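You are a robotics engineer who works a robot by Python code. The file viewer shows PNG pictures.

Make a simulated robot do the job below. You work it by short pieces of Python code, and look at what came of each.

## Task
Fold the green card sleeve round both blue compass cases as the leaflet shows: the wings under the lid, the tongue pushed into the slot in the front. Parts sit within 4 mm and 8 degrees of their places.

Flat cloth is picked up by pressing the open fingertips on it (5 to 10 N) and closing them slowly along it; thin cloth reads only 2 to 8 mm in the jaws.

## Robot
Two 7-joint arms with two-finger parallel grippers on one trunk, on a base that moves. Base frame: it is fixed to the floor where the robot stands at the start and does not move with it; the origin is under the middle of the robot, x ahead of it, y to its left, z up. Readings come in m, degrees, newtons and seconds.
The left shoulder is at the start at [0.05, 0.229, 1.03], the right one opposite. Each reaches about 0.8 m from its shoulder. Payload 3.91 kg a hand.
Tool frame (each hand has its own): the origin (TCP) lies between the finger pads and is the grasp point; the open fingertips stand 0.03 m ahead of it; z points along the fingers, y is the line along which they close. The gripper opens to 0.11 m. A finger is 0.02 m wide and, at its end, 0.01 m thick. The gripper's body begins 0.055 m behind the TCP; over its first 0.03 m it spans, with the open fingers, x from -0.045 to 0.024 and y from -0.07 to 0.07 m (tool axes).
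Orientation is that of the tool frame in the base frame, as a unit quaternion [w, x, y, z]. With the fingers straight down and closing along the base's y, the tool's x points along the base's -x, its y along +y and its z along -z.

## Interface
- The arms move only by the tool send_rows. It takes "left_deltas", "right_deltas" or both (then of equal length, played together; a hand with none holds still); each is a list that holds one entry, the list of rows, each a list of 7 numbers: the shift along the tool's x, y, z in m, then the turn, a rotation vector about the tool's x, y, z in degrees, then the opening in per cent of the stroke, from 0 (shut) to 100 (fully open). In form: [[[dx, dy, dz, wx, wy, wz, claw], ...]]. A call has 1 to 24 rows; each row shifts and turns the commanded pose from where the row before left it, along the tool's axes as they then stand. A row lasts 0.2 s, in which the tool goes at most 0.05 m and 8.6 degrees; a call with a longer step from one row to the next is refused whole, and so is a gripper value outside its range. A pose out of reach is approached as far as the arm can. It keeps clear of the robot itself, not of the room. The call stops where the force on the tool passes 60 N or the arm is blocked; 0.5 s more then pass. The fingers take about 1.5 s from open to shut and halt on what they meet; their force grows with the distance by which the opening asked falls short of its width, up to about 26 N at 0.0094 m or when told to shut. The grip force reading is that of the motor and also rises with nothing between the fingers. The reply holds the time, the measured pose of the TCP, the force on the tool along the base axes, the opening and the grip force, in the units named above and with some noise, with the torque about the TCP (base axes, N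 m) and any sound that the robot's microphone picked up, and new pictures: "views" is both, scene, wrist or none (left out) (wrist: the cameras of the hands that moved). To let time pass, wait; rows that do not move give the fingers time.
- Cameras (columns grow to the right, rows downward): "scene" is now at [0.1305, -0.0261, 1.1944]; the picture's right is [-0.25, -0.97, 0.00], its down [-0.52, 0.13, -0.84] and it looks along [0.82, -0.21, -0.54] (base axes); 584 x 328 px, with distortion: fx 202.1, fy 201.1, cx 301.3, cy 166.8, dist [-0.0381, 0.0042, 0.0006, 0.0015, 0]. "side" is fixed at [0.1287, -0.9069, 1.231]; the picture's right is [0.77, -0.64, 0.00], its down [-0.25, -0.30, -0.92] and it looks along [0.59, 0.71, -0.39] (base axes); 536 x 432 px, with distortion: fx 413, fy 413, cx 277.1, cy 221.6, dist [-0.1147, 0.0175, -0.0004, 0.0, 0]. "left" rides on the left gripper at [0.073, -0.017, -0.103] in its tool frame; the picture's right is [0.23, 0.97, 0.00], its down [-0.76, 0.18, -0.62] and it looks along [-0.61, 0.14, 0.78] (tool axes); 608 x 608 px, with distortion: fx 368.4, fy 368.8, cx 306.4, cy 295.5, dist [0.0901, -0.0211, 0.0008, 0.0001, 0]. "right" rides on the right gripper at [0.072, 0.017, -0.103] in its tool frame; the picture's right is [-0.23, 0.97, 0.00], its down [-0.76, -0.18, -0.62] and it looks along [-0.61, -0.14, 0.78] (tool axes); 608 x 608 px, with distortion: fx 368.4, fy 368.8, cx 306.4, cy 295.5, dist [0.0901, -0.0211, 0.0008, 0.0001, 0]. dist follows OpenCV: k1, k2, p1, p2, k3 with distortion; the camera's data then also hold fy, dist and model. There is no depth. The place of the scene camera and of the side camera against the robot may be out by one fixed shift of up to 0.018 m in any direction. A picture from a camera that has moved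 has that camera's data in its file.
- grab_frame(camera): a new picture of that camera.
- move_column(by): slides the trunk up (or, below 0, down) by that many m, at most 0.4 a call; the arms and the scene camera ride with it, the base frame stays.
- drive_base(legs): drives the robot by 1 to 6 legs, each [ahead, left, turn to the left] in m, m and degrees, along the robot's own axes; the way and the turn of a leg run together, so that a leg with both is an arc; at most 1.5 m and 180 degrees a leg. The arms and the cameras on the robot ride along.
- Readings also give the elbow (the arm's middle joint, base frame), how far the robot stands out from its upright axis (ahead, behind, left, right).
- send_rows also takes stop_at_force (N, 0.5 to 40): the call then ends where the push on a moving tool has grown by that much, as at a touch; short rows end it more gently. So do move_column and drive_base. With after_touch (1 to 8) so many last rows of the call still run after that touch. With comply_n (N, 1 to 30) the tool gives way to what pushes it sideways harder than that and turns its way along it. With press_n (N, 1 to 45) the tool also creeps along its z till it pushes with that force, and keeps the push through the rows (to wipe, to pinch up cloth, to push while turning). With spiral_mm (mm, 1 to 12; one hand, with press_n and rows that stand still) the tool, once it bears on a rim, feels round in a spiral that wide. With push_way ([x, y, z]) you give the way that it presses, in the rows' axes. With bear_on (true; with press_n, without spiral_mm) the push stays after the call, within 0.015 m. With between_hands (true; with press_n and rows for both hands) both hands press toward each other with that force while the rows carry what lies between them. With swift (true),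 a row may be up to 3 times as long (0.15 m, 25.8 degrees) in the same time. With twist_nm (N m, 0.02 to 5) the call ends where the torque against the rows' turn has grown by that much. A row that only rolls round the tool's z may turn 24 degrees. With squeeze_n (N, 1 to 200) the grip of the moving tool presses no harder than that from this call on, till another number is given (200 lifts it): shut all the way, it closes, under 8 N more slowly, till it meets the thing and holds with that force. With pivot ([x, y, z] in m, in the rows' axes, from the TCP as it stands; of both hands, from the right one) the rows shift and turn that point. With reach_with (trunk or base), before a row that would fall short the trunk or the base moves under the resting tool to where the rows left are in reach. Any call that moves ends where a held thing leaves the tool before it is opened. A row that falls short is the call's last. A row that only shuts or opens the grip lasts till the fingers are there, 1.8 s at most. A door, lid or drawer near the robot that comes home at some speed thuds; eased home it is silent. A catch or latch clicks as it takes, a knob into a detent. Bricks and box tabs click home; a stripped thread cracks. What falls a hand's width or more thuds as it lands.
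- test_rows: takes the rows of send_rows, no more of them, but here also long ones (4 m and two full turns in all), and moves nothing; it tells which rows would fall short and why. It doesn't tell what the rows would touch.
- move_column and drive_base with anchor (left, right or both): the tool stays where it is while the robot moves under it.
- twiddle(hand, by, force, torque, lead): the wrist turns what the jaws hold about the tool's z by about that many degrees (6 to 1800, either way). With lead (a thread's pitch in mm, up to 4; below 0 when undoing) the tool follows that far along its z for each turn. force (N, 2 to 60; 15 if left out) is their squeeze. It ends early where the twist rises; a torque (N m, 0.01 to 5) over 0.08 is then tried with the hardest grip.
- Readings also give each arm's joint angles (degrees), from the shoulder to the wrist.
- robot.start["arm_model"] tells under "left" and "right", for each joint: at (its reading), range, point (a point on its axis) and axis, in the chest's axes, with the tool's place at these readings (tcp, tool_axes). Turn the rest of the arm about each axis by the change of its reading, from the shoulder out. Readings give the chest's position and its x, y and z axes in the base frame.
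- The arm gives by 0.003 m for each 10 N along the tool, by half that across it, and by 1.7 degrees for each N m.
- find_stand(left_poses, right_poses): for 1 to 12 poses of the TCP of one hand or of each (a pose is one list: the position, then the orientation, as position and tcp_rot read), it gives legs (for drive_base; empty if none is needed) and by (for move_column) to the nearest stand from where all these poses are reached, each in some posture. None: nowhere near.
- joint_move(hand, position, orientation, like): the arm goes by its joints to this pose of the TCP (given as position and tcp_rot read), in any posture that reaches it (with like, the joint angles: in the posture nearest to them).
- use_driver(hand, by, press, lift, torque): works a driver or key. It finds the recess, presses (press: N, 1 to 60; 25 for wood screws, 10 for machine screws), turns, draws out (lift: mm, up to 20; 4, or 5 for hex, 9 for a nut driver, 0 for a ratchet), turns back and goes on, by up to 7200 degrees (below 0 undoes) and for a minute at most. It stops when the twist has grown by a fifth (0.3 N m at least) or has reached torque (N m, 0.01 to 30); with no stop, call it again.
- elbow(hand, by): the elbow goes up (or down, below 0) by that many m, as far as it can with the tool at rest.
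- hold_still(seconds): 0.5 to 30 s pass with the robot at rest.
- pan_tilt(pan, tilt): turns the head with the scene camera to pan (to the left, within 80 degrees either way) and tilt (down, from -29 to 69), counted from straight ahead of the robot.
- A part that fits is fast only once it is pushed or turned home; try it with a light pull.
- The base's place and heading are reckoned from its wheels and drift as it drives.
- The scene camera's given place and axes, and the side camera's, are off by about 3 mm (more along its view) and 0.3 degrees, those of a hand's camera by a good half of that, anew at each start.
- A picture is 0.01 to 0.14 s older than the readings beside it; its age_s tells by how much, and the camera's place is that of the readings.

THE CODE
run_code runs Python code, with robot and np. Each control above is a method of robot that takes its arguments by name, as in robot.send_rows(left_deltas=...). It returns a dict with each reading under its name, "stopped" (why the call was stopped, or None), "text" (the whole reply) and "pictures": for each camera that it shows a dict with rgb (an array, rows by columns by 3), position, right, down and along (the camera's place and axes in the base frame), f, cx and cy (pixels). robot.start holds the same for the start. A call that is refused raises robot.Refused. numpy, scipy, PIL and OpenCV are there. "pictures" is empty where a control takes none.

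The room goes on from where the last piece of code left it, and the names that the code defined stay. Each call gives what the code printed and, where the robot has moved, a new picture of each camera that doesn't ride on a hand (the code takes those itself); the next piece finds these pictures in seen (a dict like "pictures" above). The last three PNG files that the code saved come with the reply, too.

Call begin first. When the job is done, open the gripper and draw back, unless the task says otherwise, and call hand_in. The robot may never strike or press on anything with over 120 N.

Request:
begin()

```text
The code runs in /workdir/runs/start0.
clock: 0.0
left_position: [0.3521, -0.0201, 1.1247]
left_tcp_rot: [0.0, 0.0, 1.0, 0.0]
left_wrist_force: [-0.4, 0.2, 0.0]
left_torque: [0.01, -0.01, 0.0]
left_grip_width: 0.11
left_gripper_force: 0.0
left_joint angles: [117.2, 6.7, -68.7, 82.9, -63.4, 115.2, -92.5]
left_elbow: [0.3223, 0.2479, 1.1823]
right_position: [0.3591, -0.3948, 1.055]
right_tcp_rot: [0.001, 0.0, 1.0, 0.0]
right_wrist_force: [0.0, 0.0, 0.1]
right_torque: [-0.03, 0.0, -0.02]
right_grip_width: 0.1101
right_gripper_force: 0.2
right_joint angles: [-3.7, 120.9, 21.6, 103.1, 124.2, -97.6, 22.4]
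right_elbow: [0.0796, -0.4909, 1.1939]
trunk travel left (down, up): [-0.25, 0.253]
robot x, y, heading: [0.0007, -0.0013, 0.0]
stands out: [0.404, 0.295, 0.311, 0.563]
chest position: [-0.0005, -0.0004, 1.0291]
chest axes: [[1.0, 0.0, 0.0], [0.0, 1.0, 0.0], [0.0, 0.0, 1.0]]
head pan, tilt: [-14.5, 32.4]
at 0 s; pictures: scene, side
```

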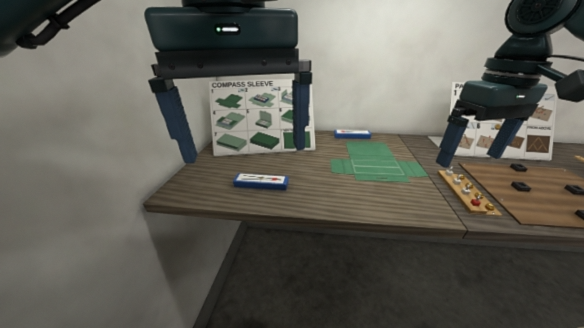

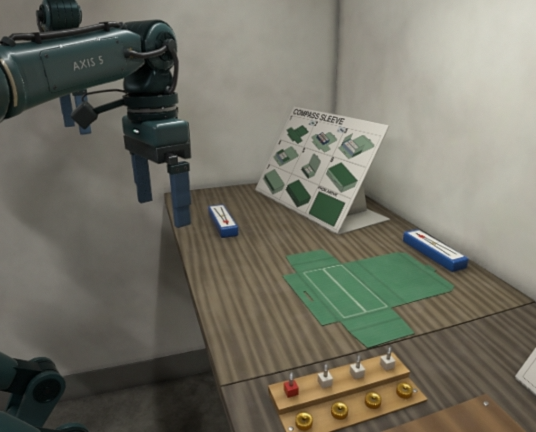

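```python
from PIL import Image
import numpy as np, cv2
print(robot.start.keys())
print(robot.start['arm_model'])
for c in ['left','right','scene','side']:
    r=robot.grab_frame(camera=c)
    p=r['pictures'][c]
    print(c,{k:v for k,v in p.items() if k!='rgb'})
    Image.fromarray(p['rgb']).save(f'{c}.png')
im=Image.open('side.png').crop((240,90,420,250)).resize((1080,960),Image.LANCZOS); im.save('z.png')
Image.open('left.png').save('left.png');Image.open('right.png').save('right.png')
```

```text
dict_keys(['stopped', 'text', 'clock', 'left_position', 'left_tcp_rot', 'left_wrist_force', 'left_torque', 'left_grip_width', 'left_gripper_force', 'left_joint angles', 'left_elbow', 'right_position', 'right_tcp_rot', 'right_wrist_force', 'right_torque', 'right_grip_width', 'right_gripper_force', 'right_joint angles', 'right_elbow', 'trunk travel left (down, up)', 'robot x, y, heading', 'stands out', 'chest position', 'chest axes', 'head pan, tilt', 'pictures', 'arm_model'])
{'left': {'at': [117.24, 6.66, -68.7, 82.94, -63.42, 115.16, -92.47], 'range': [[-66.0, 170.0], [-23.0, 147.0], [-147.0, 147.0], [2.0, 144.0], [-164.0, 164.0], [-115.0, 115.0], [-172.0, 172.0]], 'point': [[0.05, 0.1646, 0.0], [0.05, 0.229, 0.0], [0.1321, 0.2398, 0.0423], [0.3224, 0.2464, 0.1484], [0.3438, 0.1642, 0.1973], [0.3517, -0.0202, 0.2841], [0.3517, -0.0203, 0.2291]], 'axis': [[0.0, -1.0, 0.0], [-0.4577, 0.0, 0.8891], [-0.8831, -0.1159, -0.4546], [0.4638, -0.3608, -0.8091], [-0.0388, 0.9041, -0.4255], [0.9991, 0.0431, 0.0006], [-0.0006, 0.0003, 1.0]], 'slides': [False, False, False, False, False, False, False], 'tcp': [0.3518, -0.0203, 0.0941], 'tool_axes': [[-1.0, -0.0001, -0.0006], [-0.0001, 1.0, -0.0003], [0.0006, -0.0003, -1.0]]}, 'right': {'at': [-3.68, 120.87, 21.58, 103.05, 124.16, -97.65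, 22.38], 'range': [[-66.0, 170.0], [-23.0, 147.0], [-147.0, 147.0], [2.0, 144.0], [-164.0, 164.0], [-115.0, 115.0], [-172.0, 172.0]], 'point': [[0.05, -0.1646, 0.0], [0.05, -0.229, 0.0], [0.0531, -0.3088, 0.0476], [0.0792, -0.4913, 0.1639], [0.1721, -0.4709, 0.1878], [0.359, -0.3939, 0.2149], [0.359, -0.3939, 0.1599]], 'axis': [[0.0, -1.0, 0.0], [-0.9979, 0.0, 0.0642], [0.0329, -0.8583, 0.5121], [-0.3159, 0.4772, 0.8201], [0.9163, 0.3777, 0.1332], [0.3811, -0.9245, 0.0001], [0.0001, 0.0, -1.0]], 'slides': [False, False, False, False, False, False, False], 'tcp': [0.359, -0.3939, 0.0249], 'tool_axes': [[-1.0, -0.0003, -0.0001], [-0.0003, 1.0, 0.0], [0.0001, 0.0, -1.0]]}}
left {'position': array([ 0.2798, -0.037 ,  1.2261]), 'right': array([-2.265e-01,  9.740e-01, -6.000e-04]), 'down': array([0.7617, 0.1776, 0.6231]), 'along': array([ 0.607 ,  0.1407, -0.7822]), 'f': 368.4, 'cx': 306.4, 'cy': 295.5, 'fy': 368.8, 'dist': array([ 0.0901, -0.0211,  0.0008,  0.0001,  0.    ]), 'model': 'radial', 'age_s': 0.031}
right {'position': array([ 0.2869, -0.3763,  1.158 ]), 'right': array([0.225 , 0.9743, 0.0011]), 'down': array([ 0.7606, -0.1764,  0.6248]), 'along': array([ 0.6089, -0.1397, -0.7808]), 'f': 368.4, 'cx': 306.4, 'cy': 295.5, 'fy': 368.8, 'dist': array([ 0.0901, -0.0211,  0.0008,  0.0001,  0.    ]), 'model': 'radial', 'age_s': 0.042}
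scene {'position': array([ 0.1305, -0.0261,  1.1944]), 'right': array([-0.2497, -0.9683,  0.    ]), 'down': array([-0.5192,  0.1339, -0.8441]), 'along': array([ 0.8174, -0.2108, -0.5362]), 'f': 202.1, 'cx': 301.3, 'cy': 166.8, 'fy': 201.1, 'dist': array([-0.0381,  0.0042,  0.0006,  0.0015,  0.    ]), 'model': 'radial', 'age_s': 0.016}
side {'position': array([ 0.1287, -0.9069,  1.231 ]), 'right': array([ 0.7677, -0.6408,  0.    ]), 'down': array([-0.2495, -0.2989, -0.9211]), 'along': array([ 0.5903,  0.7071, -0.3894]), 'f': 413.0, 'cx': 277.1, 'cy': 221.6, 'fy': 413.0, 'dist': array([-0.1147,  0.0175, -0.0004,  0.    ,  0.    ]), 'model': 'radial', 'age_s': 0.098}
at 0 s; pictures: z.png, left.png, right.png
```

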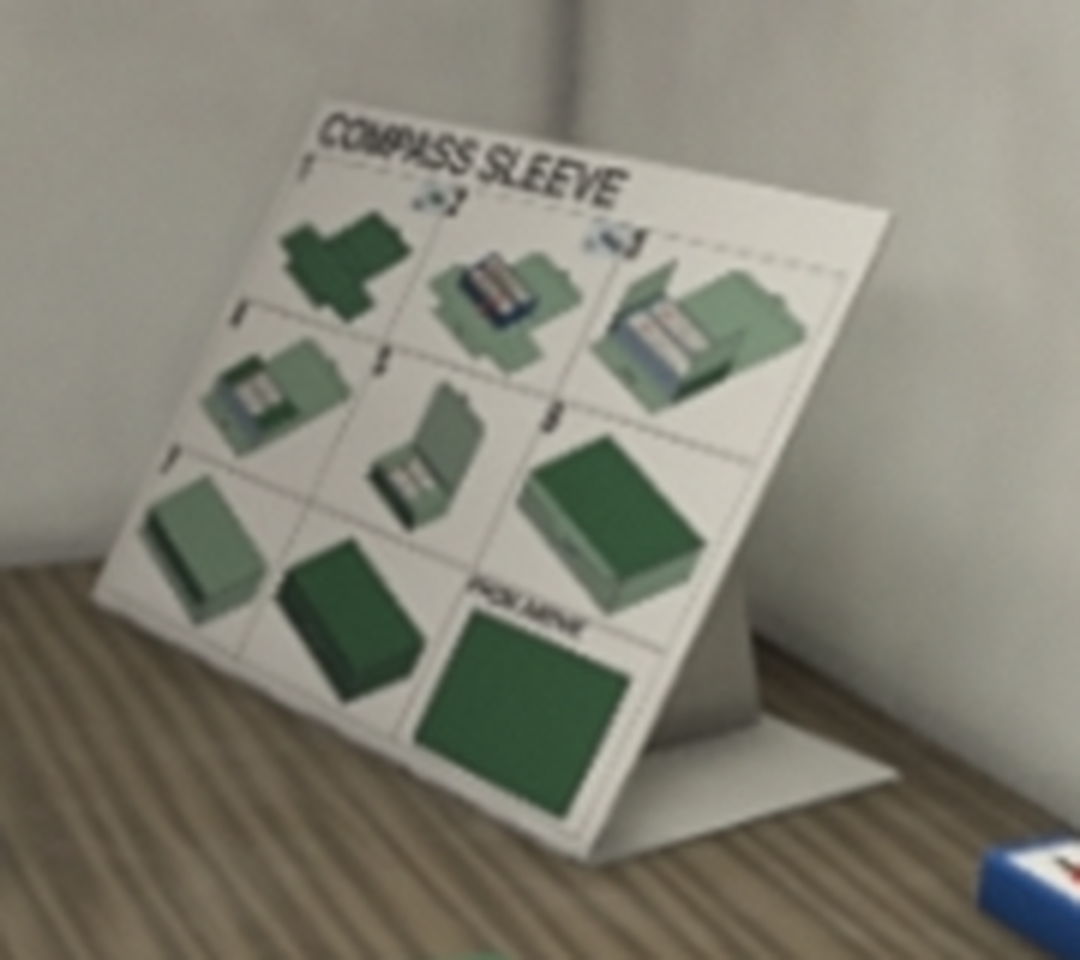

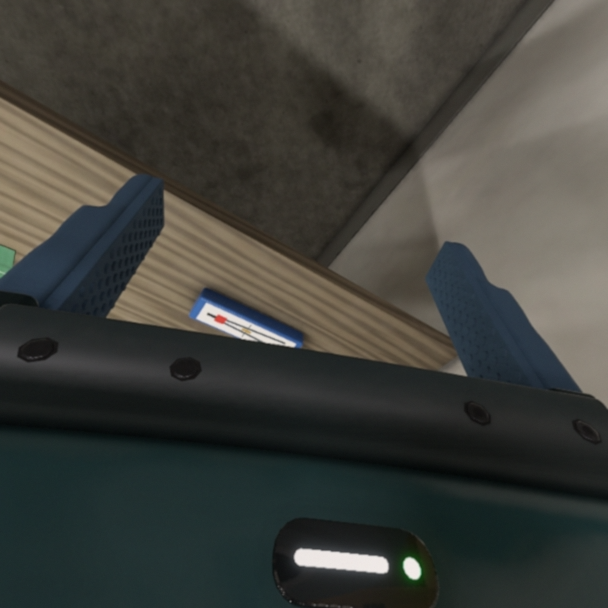

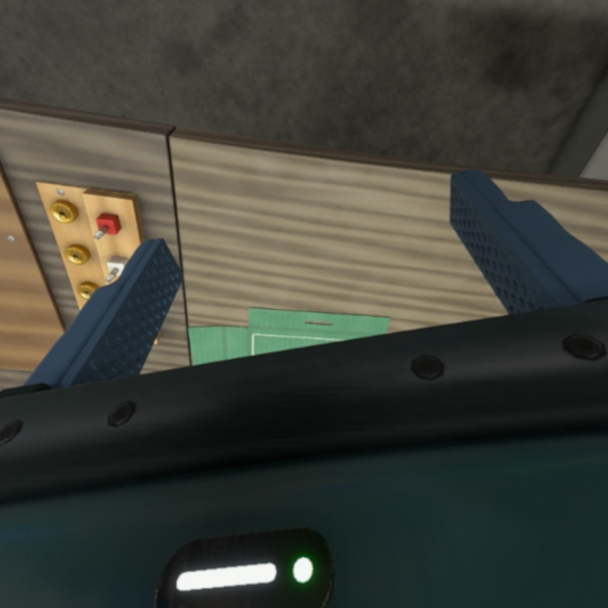

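```python
from scipy.spatial.transform import Rotation as Rot
def K_(p): return np.array([[p['f'],0,p['cx']],[0,p.get('fy',p['f']),p['cy']],[0,0,1.]])
def Rc(p):
    M=np.array([p['right'],p['down'],p['along']],float).T
    U,_,Vt=np.linalg.svd(M); return U@Vt
def ray(p,u,v):
    n=cv2.undistortPointsIter(np.array([[[u,v]]],float),K_(p),np.array(p['dist'],float),None,None,(3,50,1e-9))[0,0]
    d=Rc(p)@np.array([n[0],n[1],1]); return np.array(p['position'],float),d/np.linalg.norm(d)
def onz(p,u,v,z):
    o,d=ray(p,u,v); return o+d*(z-o[2])/d[2]
def proj(p,P):
    P=np.atleast_2d(np.array(P,float)); c=(P-p['position'])@Rc(p)
    return cv2.projectPoints(c,np.zeros(3),np.zeros(3),K_(p),np.array(p['dist'],float))[0][:,0]
def tri(obs):
    A=np.zeros((3,3));b=np.zeros(3);rs=[]
    for p,u,v in obs:
        o,d=ray(p,u,v);M=np.eye(3)-np.outer(d,d);A+=M;b+=M@o;rs.append((o,M))
    X=np.linalg.solve(A,b); return X,[round(float(np.linalg.norm(M@(X-o))),4) for o,M in rs]
def grab(c):
    return robot.grab_frame(camera=c)['pictures'][c]
def zoom(p,box,s,name,grid=None):
    from PIL import ImageDraw
    im=Image.fromarray(p['rgb']).crop(box); im=im.resize((im.width*s,im.height*s),Image.BICUBIC)
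    if grid:
        d=ImageDraw.Draw(im)
        for u in range((box[0]//grid+1)*grid,box[2],grid):
            x=(u-box[0]+.5)*s; d.line([x,0,x,8],fill='yellow'); d.text((x+2,8),str(u),fill='yellow')
        for v in range((box[1]//grid+1)*grid,box[3],grid):
            y=(v-box[1]+.5)*s; d.line([0,y,8,y],fill='yellow'); d.text((10,y-5),str(v),fill='yellow')
    im.save(name)
np.set_printoptions(precision=4,suppress=True)
P0={c:grab(c) for c in ['left','right','scene','side']}
zoom(P0['scene'],(200,60,460,220),4,'a.png',20)
zoom(P0['side'],(190,190,490,370),4,'b.png',20)
zoom(P0['right'],(150,260,420,390),4,'c.png',20)
```

```text
at 0 s; pictures: a.png, b.png, c.png
```

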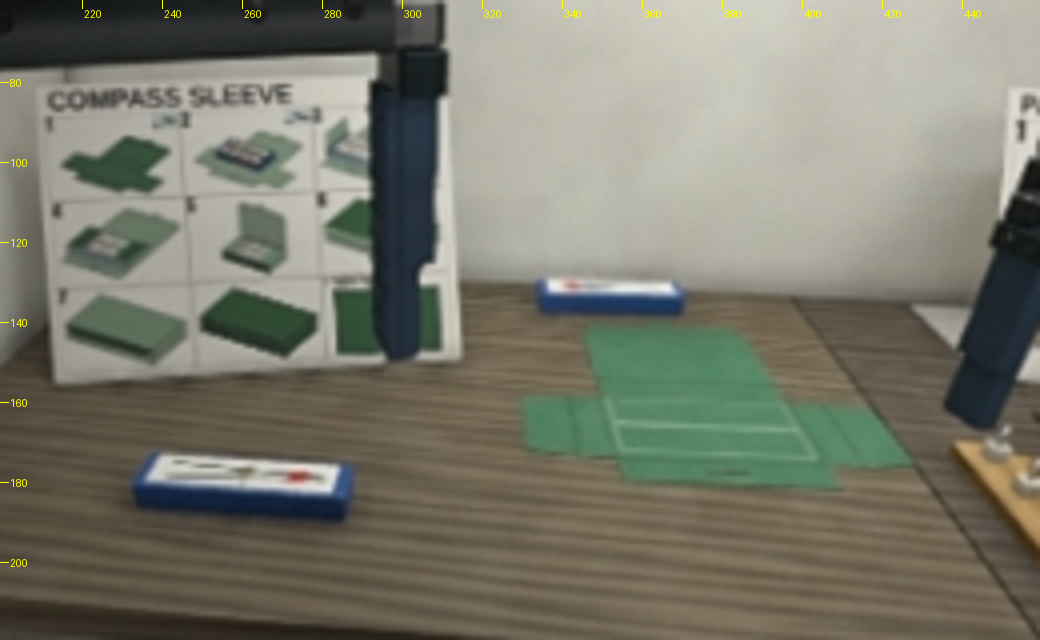

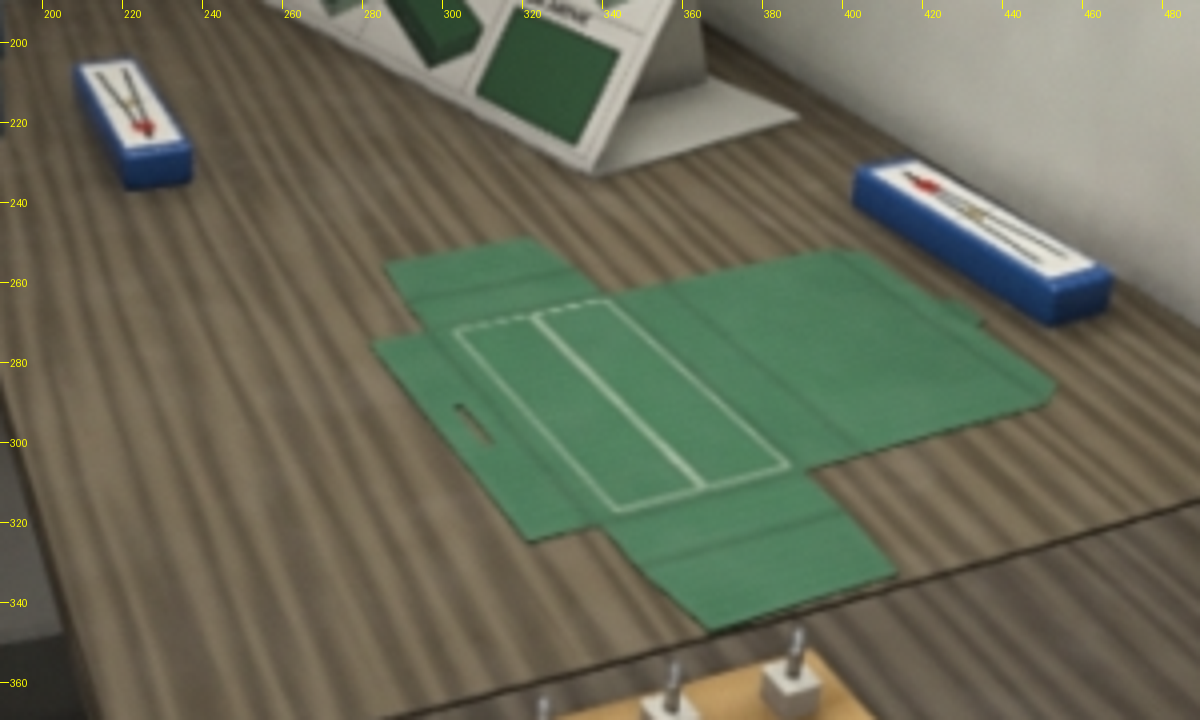

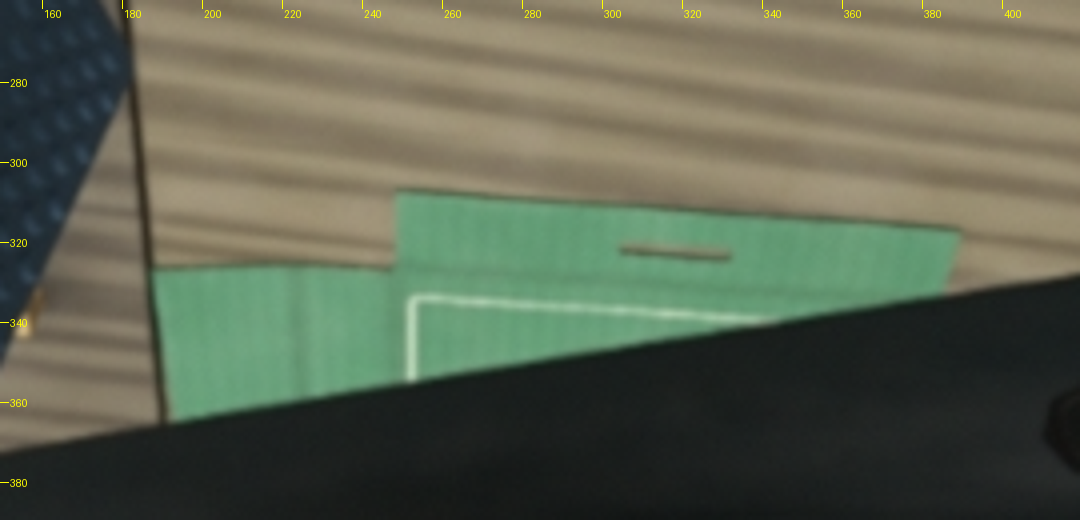

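```python
s,d,r=P0['scene'],P0['side'],P0['right']
print(tri([(s,408.5,181.5),(d,321.5,325),(r,248,306.5)]))
print(tri([(s,355,179.5),(d,282.5,275.5),(r,389.5,316.5)]))
print(tri([(s,408.5,181.5),(r,248,306.5)]),tri([(d,321.5,325),(r,248,306.5)]))
print(tri([(s,355,179.5),(r,389.5,316.5)]),tri([(d,282.5,275.5),(r,389.5,316.5)]))
z=0.845
for n,(u,v) in dict(tFL=(144,208),tFR=(463,235),tBR=(398,134),c1a=(233,186),c1b=(286,189),c2a=(334,137),c2b=(370,138),lfL=(213,155),lfR=(315,149),sw=(438,171)).items():
    print(n,onz(s,u,v,z))
```

```text
(array([ 0.564 , -0.5123,  0.7943]), [0.0036, 0.0054, 0.0076])
(array([ 0.621 , -0.3406,  0.7945]), [0.0024, 0.0046, 0.0067])
(array([ 0.5804, -0.5248,  0.7798]), [0.0018, 0.0018]) (array([ 0.5597, -0.5147,  0.7999]), [0.0057, 0.0057])
(array([ 0.6294, -0.3432,  0.7894]), [0.0037, 0.0037]) (array([ 0.6187, -0.3428,  0.7982]), [0.0054, 0.0054])
tFL [0.5753 0.264  0.845 ]
tFR [ 0.3127 -0.4295  0.845 ]
tBR [ 0.8188 -0.6415  0.845 ]
c1a [0.6131 0.0483 0.845 ]
c1b [ 0.5629 -0.0942  0.845 ]
c2a [ 0.8567 -0.3556  0.845 ]
c2b [ 0.8103 -0.4983  0.845 ]
lfL [0.8193 0.1237 0.845 ]
lfR [ 0.7714 -0.2444  0.845 ]
sw [ 0.5312 -0.5763  0.845 ]
at 0 s; pictures: none, as the robot has not moved
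```

```python
z=0.79
for n,(u,v) in dict(tFL=(144,208),tFR=(463,235),tBR=(398,134),c1a=(233,186),c1b=(286,189),c2a=(334,137),c2b=(370,138),lfL=(213,155),lfR=(315,149),sw=(438,171),fl=(355,179.5),fr=(408.5,181.5),bl=(345.5,141),br=(384,142)).items():
    print(n,onz(s,u,v,z))
for n,(u,v) in dict(fr=(321.5,325),fl=(282.5,275.5),wl1=(286,254.5),wl2=(321,248.5),bl=(398,251.5),br=(449,290),wr1=(367,347),wr2=(414,333),c2=(453,271),c2b=(403,241),c1=(221,237),lf=(338,233)).items():
    print(n,onz(d,u,v,z))
print(robot.start['text'])
```

```text
tFL [0.6453 0.3097 0.79  ]
tFR [ 0.3414 -0.493   0.79  ]
tBR [ 0.9271 -0.7384  0.79  ]
c1a [0.6891 0.06   0.79  ]
c1b [ 0.631  -0.1049  0.79  ]
c2a [ 0.971  -0.4075  0.79  ]
c2b [ 0.9173 -0.5726  0.79  ]
lfL [0.9277 0.1473 0.79  ]
lfR [ 0.8723 -0.2788  0.79  ]
sw [ 0.5943 -0.663   0.79  ]
fl [ 0.6231 -0.3416  0.79  ]
fr [ 0.5669 -0.512   0.79  ]
bl [ 0.9148 -0.4423  0.79  ]
br [ 0.8609 -0.6127  0.79  ]
fr [ 0.5615 -0.5084  0.79  ]
fl [ 0.6197 -0.3363  0.79  ]
wl1 [ 0.688 -0.269  0.79 ]
wl2 [ 0.7721 -0.2992  0.79  ]
bl [ 0.9002 -0.4284  0.79  ]
br [ 0.836  -0.5972  0.79  ]
wr1 [ 0.5758 -0.5973  0.79  ]
wr2 [ 0.6644 -0.6275  0.79  ]
c2 [ 0.914  -0.5634  0.79  ]
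c2b [ 0.9585 -0.4026  0.79  ]
c1 [ 0.6244 -0.0919  0.79  ]
lf [ 0.8695 -0.2648  0.79  ]
clock: 0.0
left_position: [0.3521, -0.0201, 1.1247]
left_tcp_rot: [0.0, 0.0, 1.0, 0.0]
left_wrist_force: [-0.4, 0.2, 0.0]
left_torque: [0.01, -0.01, 0.0]
left_grip_width: 0.11
left_gripper_force: 0.0
left_joint angles: [117.2, 6.7, -68.7, 82.9, -63.4, 115.2, -92.5]
left_elbow: [0.3223, 0.2479, 1.1823]
right_position: [0.3591, -0.3948, 1.055]
right_tcp_rot: [0.001, 0.0, 1.0, 0.0]
right_wrist_force: [0.0, 0.0, 0.1]
right_torque: [-0.03, 0.0, -0.02]
right_grip_width: 0.1101
right_gripper_force: 0.2
right_joint angles: [-3.7, 120.9, 21.6, 103.1, 124.2, -97.6, 22.4]
right_elbow: [0.0796, -0.4909, 1.1939]
trunk travel left (down, up): [-0.25, 0.253]
robot x, y, heading: [0.0007, -0.0013, 0.0]
stands out: [0.404, 0.295, 0.311, 0.563]
chest position: [-0.0005, -0.0004, 1.0291]
chest axes: [[1.0, 0.0, 0.0], [0.0, 1.0, 0.0], [0.0, 0.0, 1.0]]
head pan, tilt: [-14.5, 32.4]
at 0 s; pictures: none, as the robot has not moved
```

```python
r=robot.pan_tilt(pan=-20,tilt=65); Image.fromarray(r['pictures']['scene']['rgb']).resize((1168,656)).save('a.png')
r=robot.pan_tilt(pan=-70,tilt=40); Image.fromarray(r['pictures']['scene']['rgb']).resize((1168,656)).save('b.png')
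r=robot.pan_tilt(pan=50,tilt=40); Image.fromarray(r['pictures']['scene']['rgb']).resize((1168,656)).save('c.png')
r=robot.pan_tilt(pan=0,tilt=40)
print(robot.find_stand(right_poses=[[0.94,-0.49,0.80,0,0.18,0.98,0]]))
```

```text
{'stopped': None, 'text': 'legs: [[0.225, -0.3, 0.0], [0.0, 0.0, 60.0]]\nby: 0.0', 'legs': [[0.225, -0.3, 0.0], [0.0, 0.0, 60.0]], 'by': 0.0, 'pictures': {}}
at 7 s; pictures: scene, side, a.png, b.png, c.png
```

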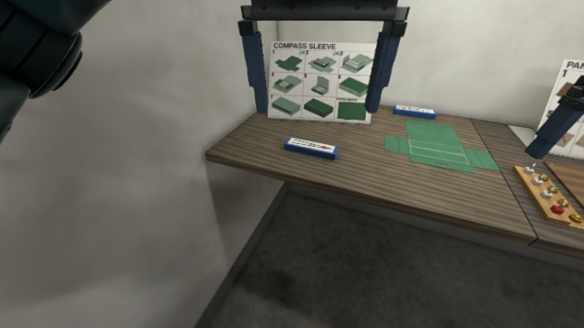

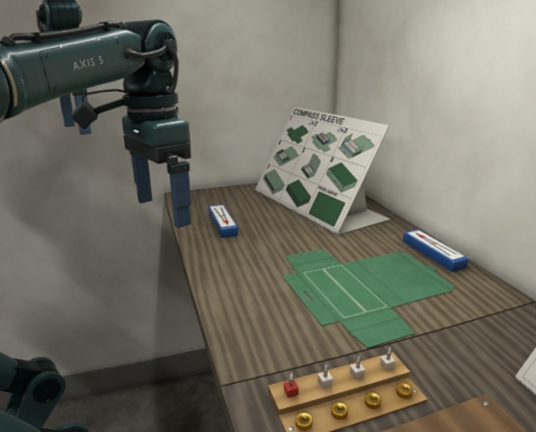

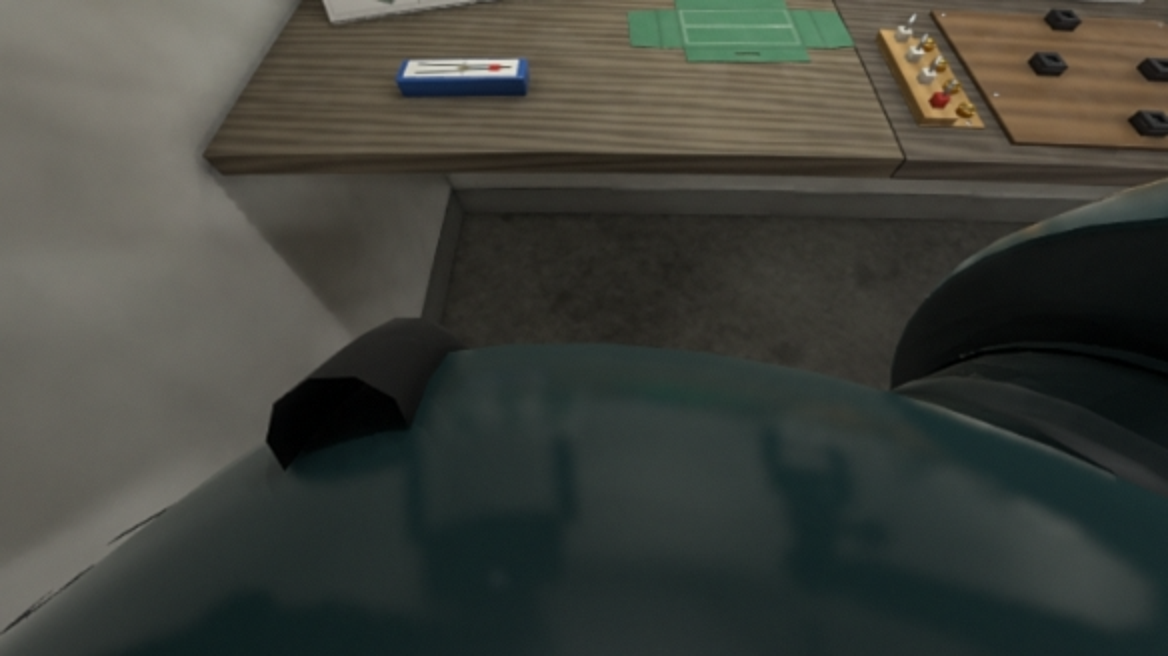

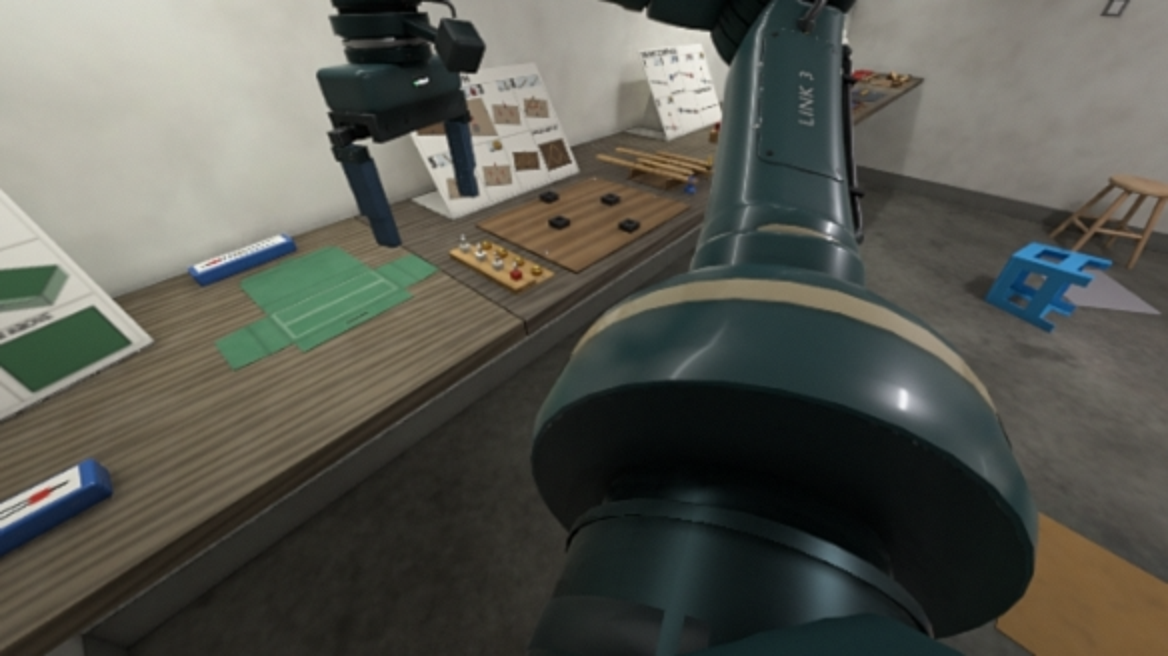

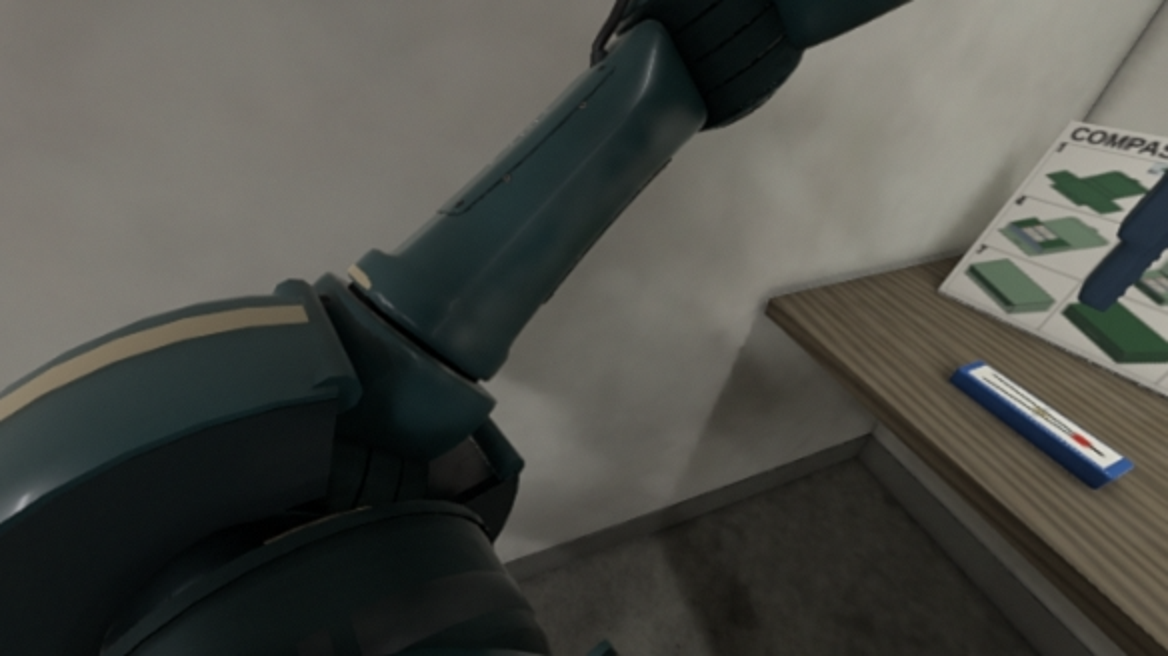

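```python
r=robot.drive_base(legs=[[0,0,-20.5],[0.19,-0.17,0]])
print(r['text'])
```

```text
clock: 10.4
left_position: [0.4426, -0.3676, 1.124]
left_tcp_rot: [-0.001, 0.179, 0.984, 0.0]
left_wrist_force: [0.2, 0.7, 0.1]
left_torque: [0.0, 0.04, 0.0]
left_grip_width: 0.11
left_gripper_force: 0.1
left_joint angles: [117.2, 6.7, -68.7, 82.9, -63.4, 115.2, -92.5]
left_elbow: [0.5087, -0.1064, 1.1772]
right_position: [0.3193, -0.7186, 1.0544]
right_tcp_rot: [0.0, 0.178, 0.984, -0.001]
right_wrist_force: [0.4, 0.0, 0.5]
right_torque: [0.0, -0.01, -0.01]
right_grip_width: 0.1101
right_gripper_force: 0.0
right_joint angles: [-3.7, 120.9, 21.6, 103.1, 124.2, -97.6, 22.4]
right_elbow: [0.0219, -0.7102, 1.1923]
trunk travel left (down, up): [-0.25, 0.253]
robot x, y, heading: [0.1244, -0.224, -20.3]
stands out: [0.404, 0.295, 0.311, 0.563]
chest position: [0.1217, -0.2251, 1.0302]
chest axes: [[0.9365, -0.3508, -0.0002], [0.3508, 0.9365, 0.0001], [0.0002, -0.0002, 1.0]]
head pan, tilt: [0.0, 40.1]
at 10 s; pictures: scene, side
```

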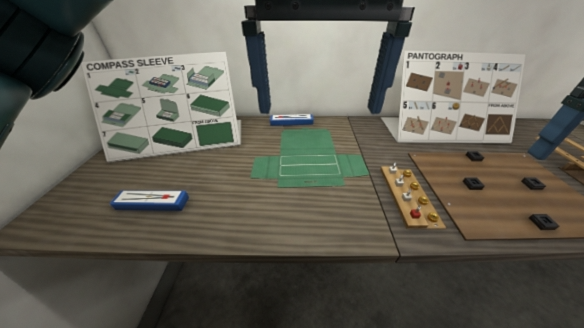

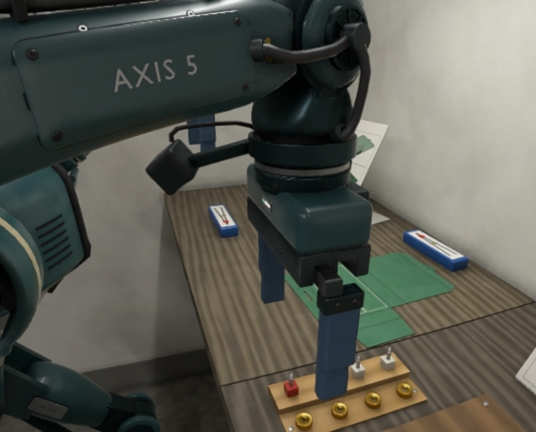

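```python
TH=np.radians(-20.5)
RW=Rot.from_euler('z',TH).as_matrix()   # W->base
def toW(v): return RW.T@np.array(v,float)
def toB(v): return RW@np.array(v,float)
def picW(p):
    q=dict(p)
    for k in ['position','right','down','along']: q[k]=toW(p[k])
    return q
def grab(c): return picW(robot.grab_frame(camera=c)['pictures'][c])
S={}
def upd(r):
    for k,v in r.items():
        if k not in('pictures',): S[k]=v
    return r
def q2R(q): return Rot.from_quat([q[1],q[2],q[3],q[0]]).as_matrix()
def R2q(R):
    q=Rot.from_matrix(R).as_quat(); return [float(q[3]),float(q[0]),float(q[1]),float(q[2])]
def pose(h): return toW(S[h+'_position']),RW.T@q2R(S[h+'_tcp_rot'])
def force(h): return toW(S[h+'_wrist_force'])
def ori(z,y):
    z=np.array(z,float);z/=np.linalg.norm(z);y=np.array(y,float);y=y-z*(y@z);y/=np.linalg.norm(y)
    return np.array([np.cross(y,z),y,z]).T
DOWN=ori([0,0,-1],[0,1,0])
def rx(a): return Rot.from_euler('x',a,degrees=True).as_matrix()
def ry(a): return Rot.from_euler('y',a,degrees=True).as_matrix()
def rz(a): return Rot.from_euler('z',a,degrees=True).as_matrix()
upd(r)
CMD={h:pose(h) for h in('left','right')}
GR={'left':100.,'right':100.}
def sync(h=None):
    for k in([h] if h else['left','right']): CMD[k]=pose(k)
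def interp(a,b,step=0.04,astep=8,n=None):
    (p0,R0),(p1,R1)=a,b
    rv=Rot.from_matrix(R0.T@R1).as_rotvec()
    if n is None: n=max(1,int(np.ceil(max(np.linalg.norm(p1-p0)/step,np.degrees(np.linalg.norm(rv))/astep)-1e-9)))
    return [(p0+(p1-p0)*i/n,R0@Rot.from_rotvec(rv*i/n).as_matrix()) for i in range(1,n+1)]
def mkrows(start,poses,g):
    rows=[];p,R=start
    for i,(q,Q) in enumerate(poses):
        gi=g[i] if isinstance(g,(list,np.ndarray)) else g
        rows.append([float(x) for x in R.T@(q-p)]+[float(x) for x in np.degrees(Rot.from_matrix(R.T@Q).as_rotvec())]+[float(gi)]);p,R=q,Q
    return rows
def status(h):
    p,R=pose(h)
    print(h,'p',p,'z',R[:,2].round(3),'y',R[:,1].round(3),'F',force(h).round(1),'w',S[h+'_grip_width'],'gf',S[h+'_gripper_force'],'err mm',((p-CMD[h][0])*1000).round(1),'deg',round(np.degrees(Rot.from_matrix(R.T@CMD[h][1]).magnitude()),1))
KNOWN=('clock','left_','right_','trunk travel','robot x','stands out','chest ','head pan')
def extra(r):
    ls=[l for l in r['text'].split('\n') if not l.startswith(KNOWN)]
    if ls: print('   >>',' | '.join(ls))
def play(paths,g=None,quiet=False,**kw):
    # paths: {hand:[poses]}
    n=max(len(v) for v in paths.values()); g=g or {}
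    paths={h:list(v)+[v[-1]]*(n-len(v)) for h,v in paths.items()}
    for i in range(0,n,24):
        a={}
        for h,v in paths.items():
            gg=g.get(h,GR[h])
            if isinstance(gg,(list,np.ndarray)): gg=(list(gg)+[gg[-1]]*n)[i:min(n,i+24)]
            a[h+'_deltas']=[mkrows(CMD[h],v[i:i+24],gg)]
        r=upd(robot.send_rows(**a,views='none',**kw))
        for h,v in paths.items():
            CMD[h]=v[min(n,i+24)-1]; GR[h]=a[h+'_deltas'][0][-1][6]
        extra(r)
        if r['stopped']:
            print('STOPPED',r['stopped'])
            for h in paths: sync(h)
            break
    if not quiet:
        for h in paths: status(h)
    return r
def wp(h,pts,step=0.04,astep=8,start=None):
    cur=start or CMD[h];out=[]
    for p,R in pts:
        nx=(np.array(p if p is not None else cur[0],float),R if R is not None else cur[1]);out+=interp(cur,nx,step,astep);cur=nx
    return out
def go(h,p=None,R=None,g=None,step=0.04,astep=8,**kw):
    return play({h:wp(h,[(p,R)],step,astep)},g={h:g} if g is not None else None,**kw)
def rel(h,d,**kw): return go(h,CMD[h][0]+np.array(d,float),**kw)
def grip(h,g,n=1,**kw): return play({h:[CMD[h]]*n},g={h:g},**kw)
def test(h,pts):
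    poses=[];cur=CMD[h]
    for p,R in pts:
        nx=(np.array(p,float),R);poses+=interp(cur,nx,0.5,90);cur=nx
    r=robot.test_rows(**{h+'_deltas':[mkrows(CMD[h],poses,GR[h])]});print(r['text']);return r
def jm(h,p,R,like=None):
    kw={'like':like} if like is not None else {}
    r=upd(robot.joint_move(hand=h,position=[float(x) for x in toB(p)],orientation=R2q(RW@R),**kw));extra(r);CMD[h]=(np.array(p,float),R);status(h);print(S[h+'_joint angles']);return r
for h in CMD: status(h)
for n,v in dict(lfL=[0.9277,0.1473,.79],lfR=[0.8723,-0.2788,.79],fl=[0.6231,-0.3416,.79],fr=[0.5669,-0.512,.79],c1=[.66,-.02,.79],c2=[.945,-.49,.79]).items(): print(n,toW(v))
sc=grab('scene')
for n,(u,v) in dict(lfL=(107,161),lfR=(241,145),e1=(20,254),e2=(560,262)).items(): print(n,onz(sc,u,v,.79))
Rl=ori([0.85,0.25,-0.45],[-0.3,1,0])
test('left',[([0.70,0.14,1.05],Rl)])
```

```text
left p [ 0.5433 -0.1893  1.124 ] z [-0.002 -0.    -1.   ] y [ 0.002  1.    -0.   ] F [-0.1  0.7  0.1] w 0.11 gf 0.1 err mm [0. 0. 0.] deg 0.0
right p [ 0.5507 -0.5613  1.0544] z [ 0.    -0.002 -1.   ] y [ 0.     1.    -0.002] F [0.4 0.1 0.5] w 0.1101 gf 0.0 err mm [0. 0. 0.] deg 0.0
lfL [0.8174 0.4629 0.79  ]
lfR [0.9147 0.0443 0.79  ]
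fl [ 0.7033 -0.1018  0.79  ]
fr [ 0.7103 -0.281   0.79  ]
c1 [0.6252 0.2124 0.79  ]
c2 [ 1.0568 -0.128   0.79  ]
lfL [0.8151 0.4618 0.79  ]
lfR [0.9027 0.0409 0.79  ]
e1 [0.5023 0.4202 0.79  ]
e2 [ 0.488  -0.6829  0.79  ]
every row is in reach
at 10 s; pictures: scene, side
```

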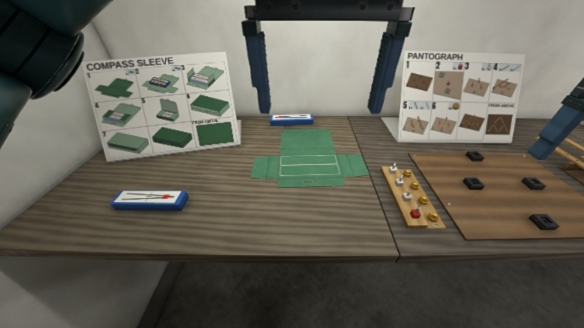

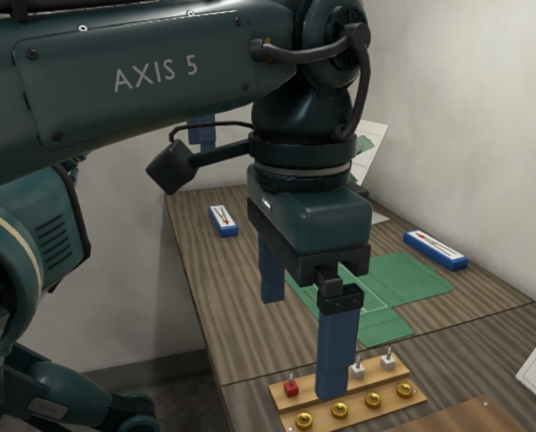

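```python
Rl=ori([0.85,0.22,-0.45],[-0.25,1,0])
go('left',[0.70,0.20,1.04],Rl)
p=grab('left'); Image.fromarray(p['rgb']).rotate(180).resize((1216,1216),Image.BICUBIC).save('a.png')
print(S['left_joint angles'],toW(S['left_elbow']))
```

```text
>> left joints allow a turn about the tool's z of: [60.0, -290.0]
left p [0.7008 0.2012 1.0394] z [ 0.861  0.22  -0.458] y [-0.247  0.969  0.   ] F [ 0.3 -0.3  0.3] w 0.11 gf 0.1 err mm [ 0.8  1.2 -0.6] deg 0.2
[115.2, 77.6, -97.3, 123.2, -131.4, 70.6, -114.7] [0.3229 0.3597 1.0621]
at 13 s; pictures: scene, side, a.png
```

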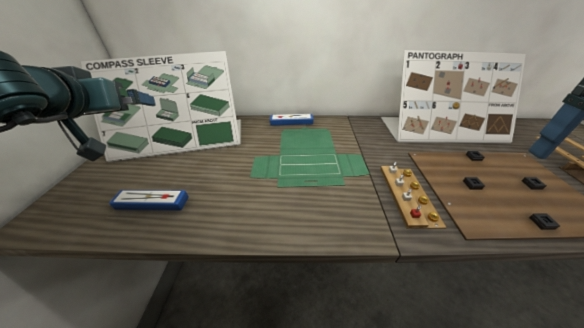

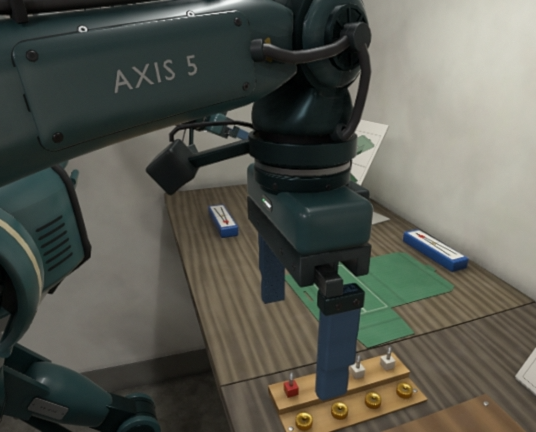

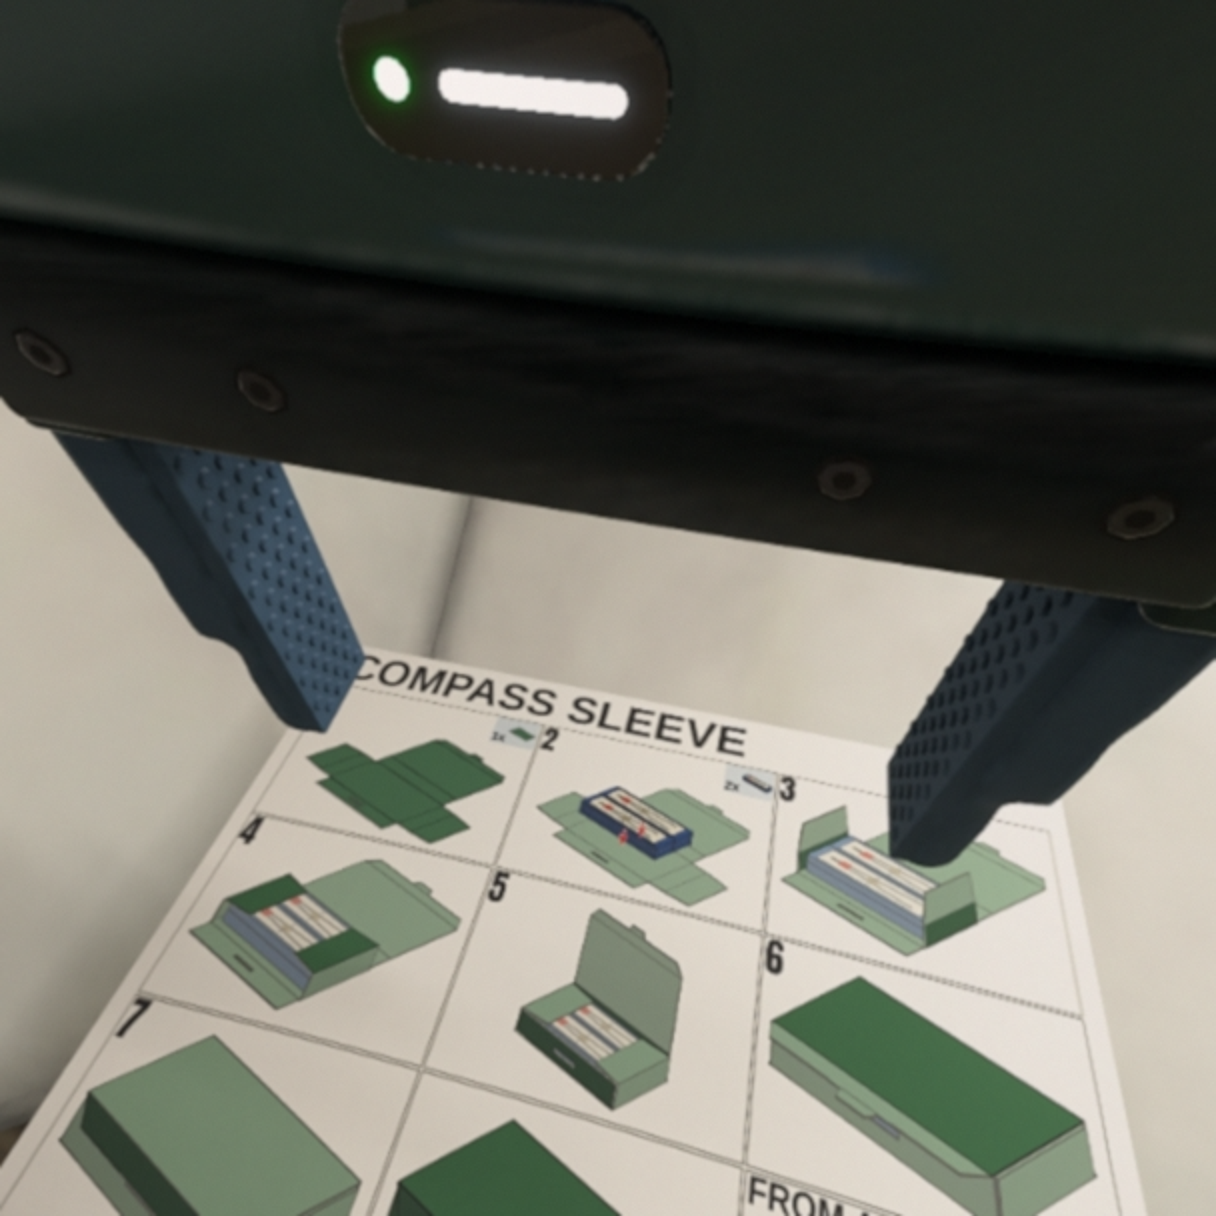

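```python
Rl=ori([0.62,0.16,-0.77],[-0.25,1,0])
go('left',[0.77,0.235,0.97],Rl)
p1=grab('left'); Image.fromarray(p1['rgb']).rotate(180).crop((0,230,608,608)).resize((1520,945),Image.BICUBIC).save('a.png')
go('left',[0.745,0.225,0.89],Rl)
p2=grab('left'); Image.fromarray(p2['rgb']).rotate(180).crop((0,230,608,608)).resize((1520,945),Image.BICUBIC).save('b.png')
print(S['left_joint angles'],toW(S['left_elbow']))
```

```text
>> left joints allow a turn about the tool's z of: [40.0, -310.0]
left p [0.7708 0.236  0.9699] z [ 0.619  0.158 -0.769] y [-0.25   0.968 -0.002] F [0.4 0.7 0. ] w 0.11 gf 0.1 err mm [ 0.8  1.  -0.1] deg 0.4
   >> left joints allow a turn about the tool's z of: [50.0, -300.0]
left p [0.7453 0.2262 0.8896] z [ 0.62   0.159 -0.768] y [-0.249  0.969  0.   ] F [ 0.3 -1.5  0.2] w 0.11 gf 0.0 err mm [ 0.3  1.2 -0.4] deg 0.3
[102.4, 69.7, -103.8, 103.8, -119.0, 61.9, -122.9] [0.3667 0.3458 1.0505]
at 15 s; pictures: scene, side, a.png, b.png
```

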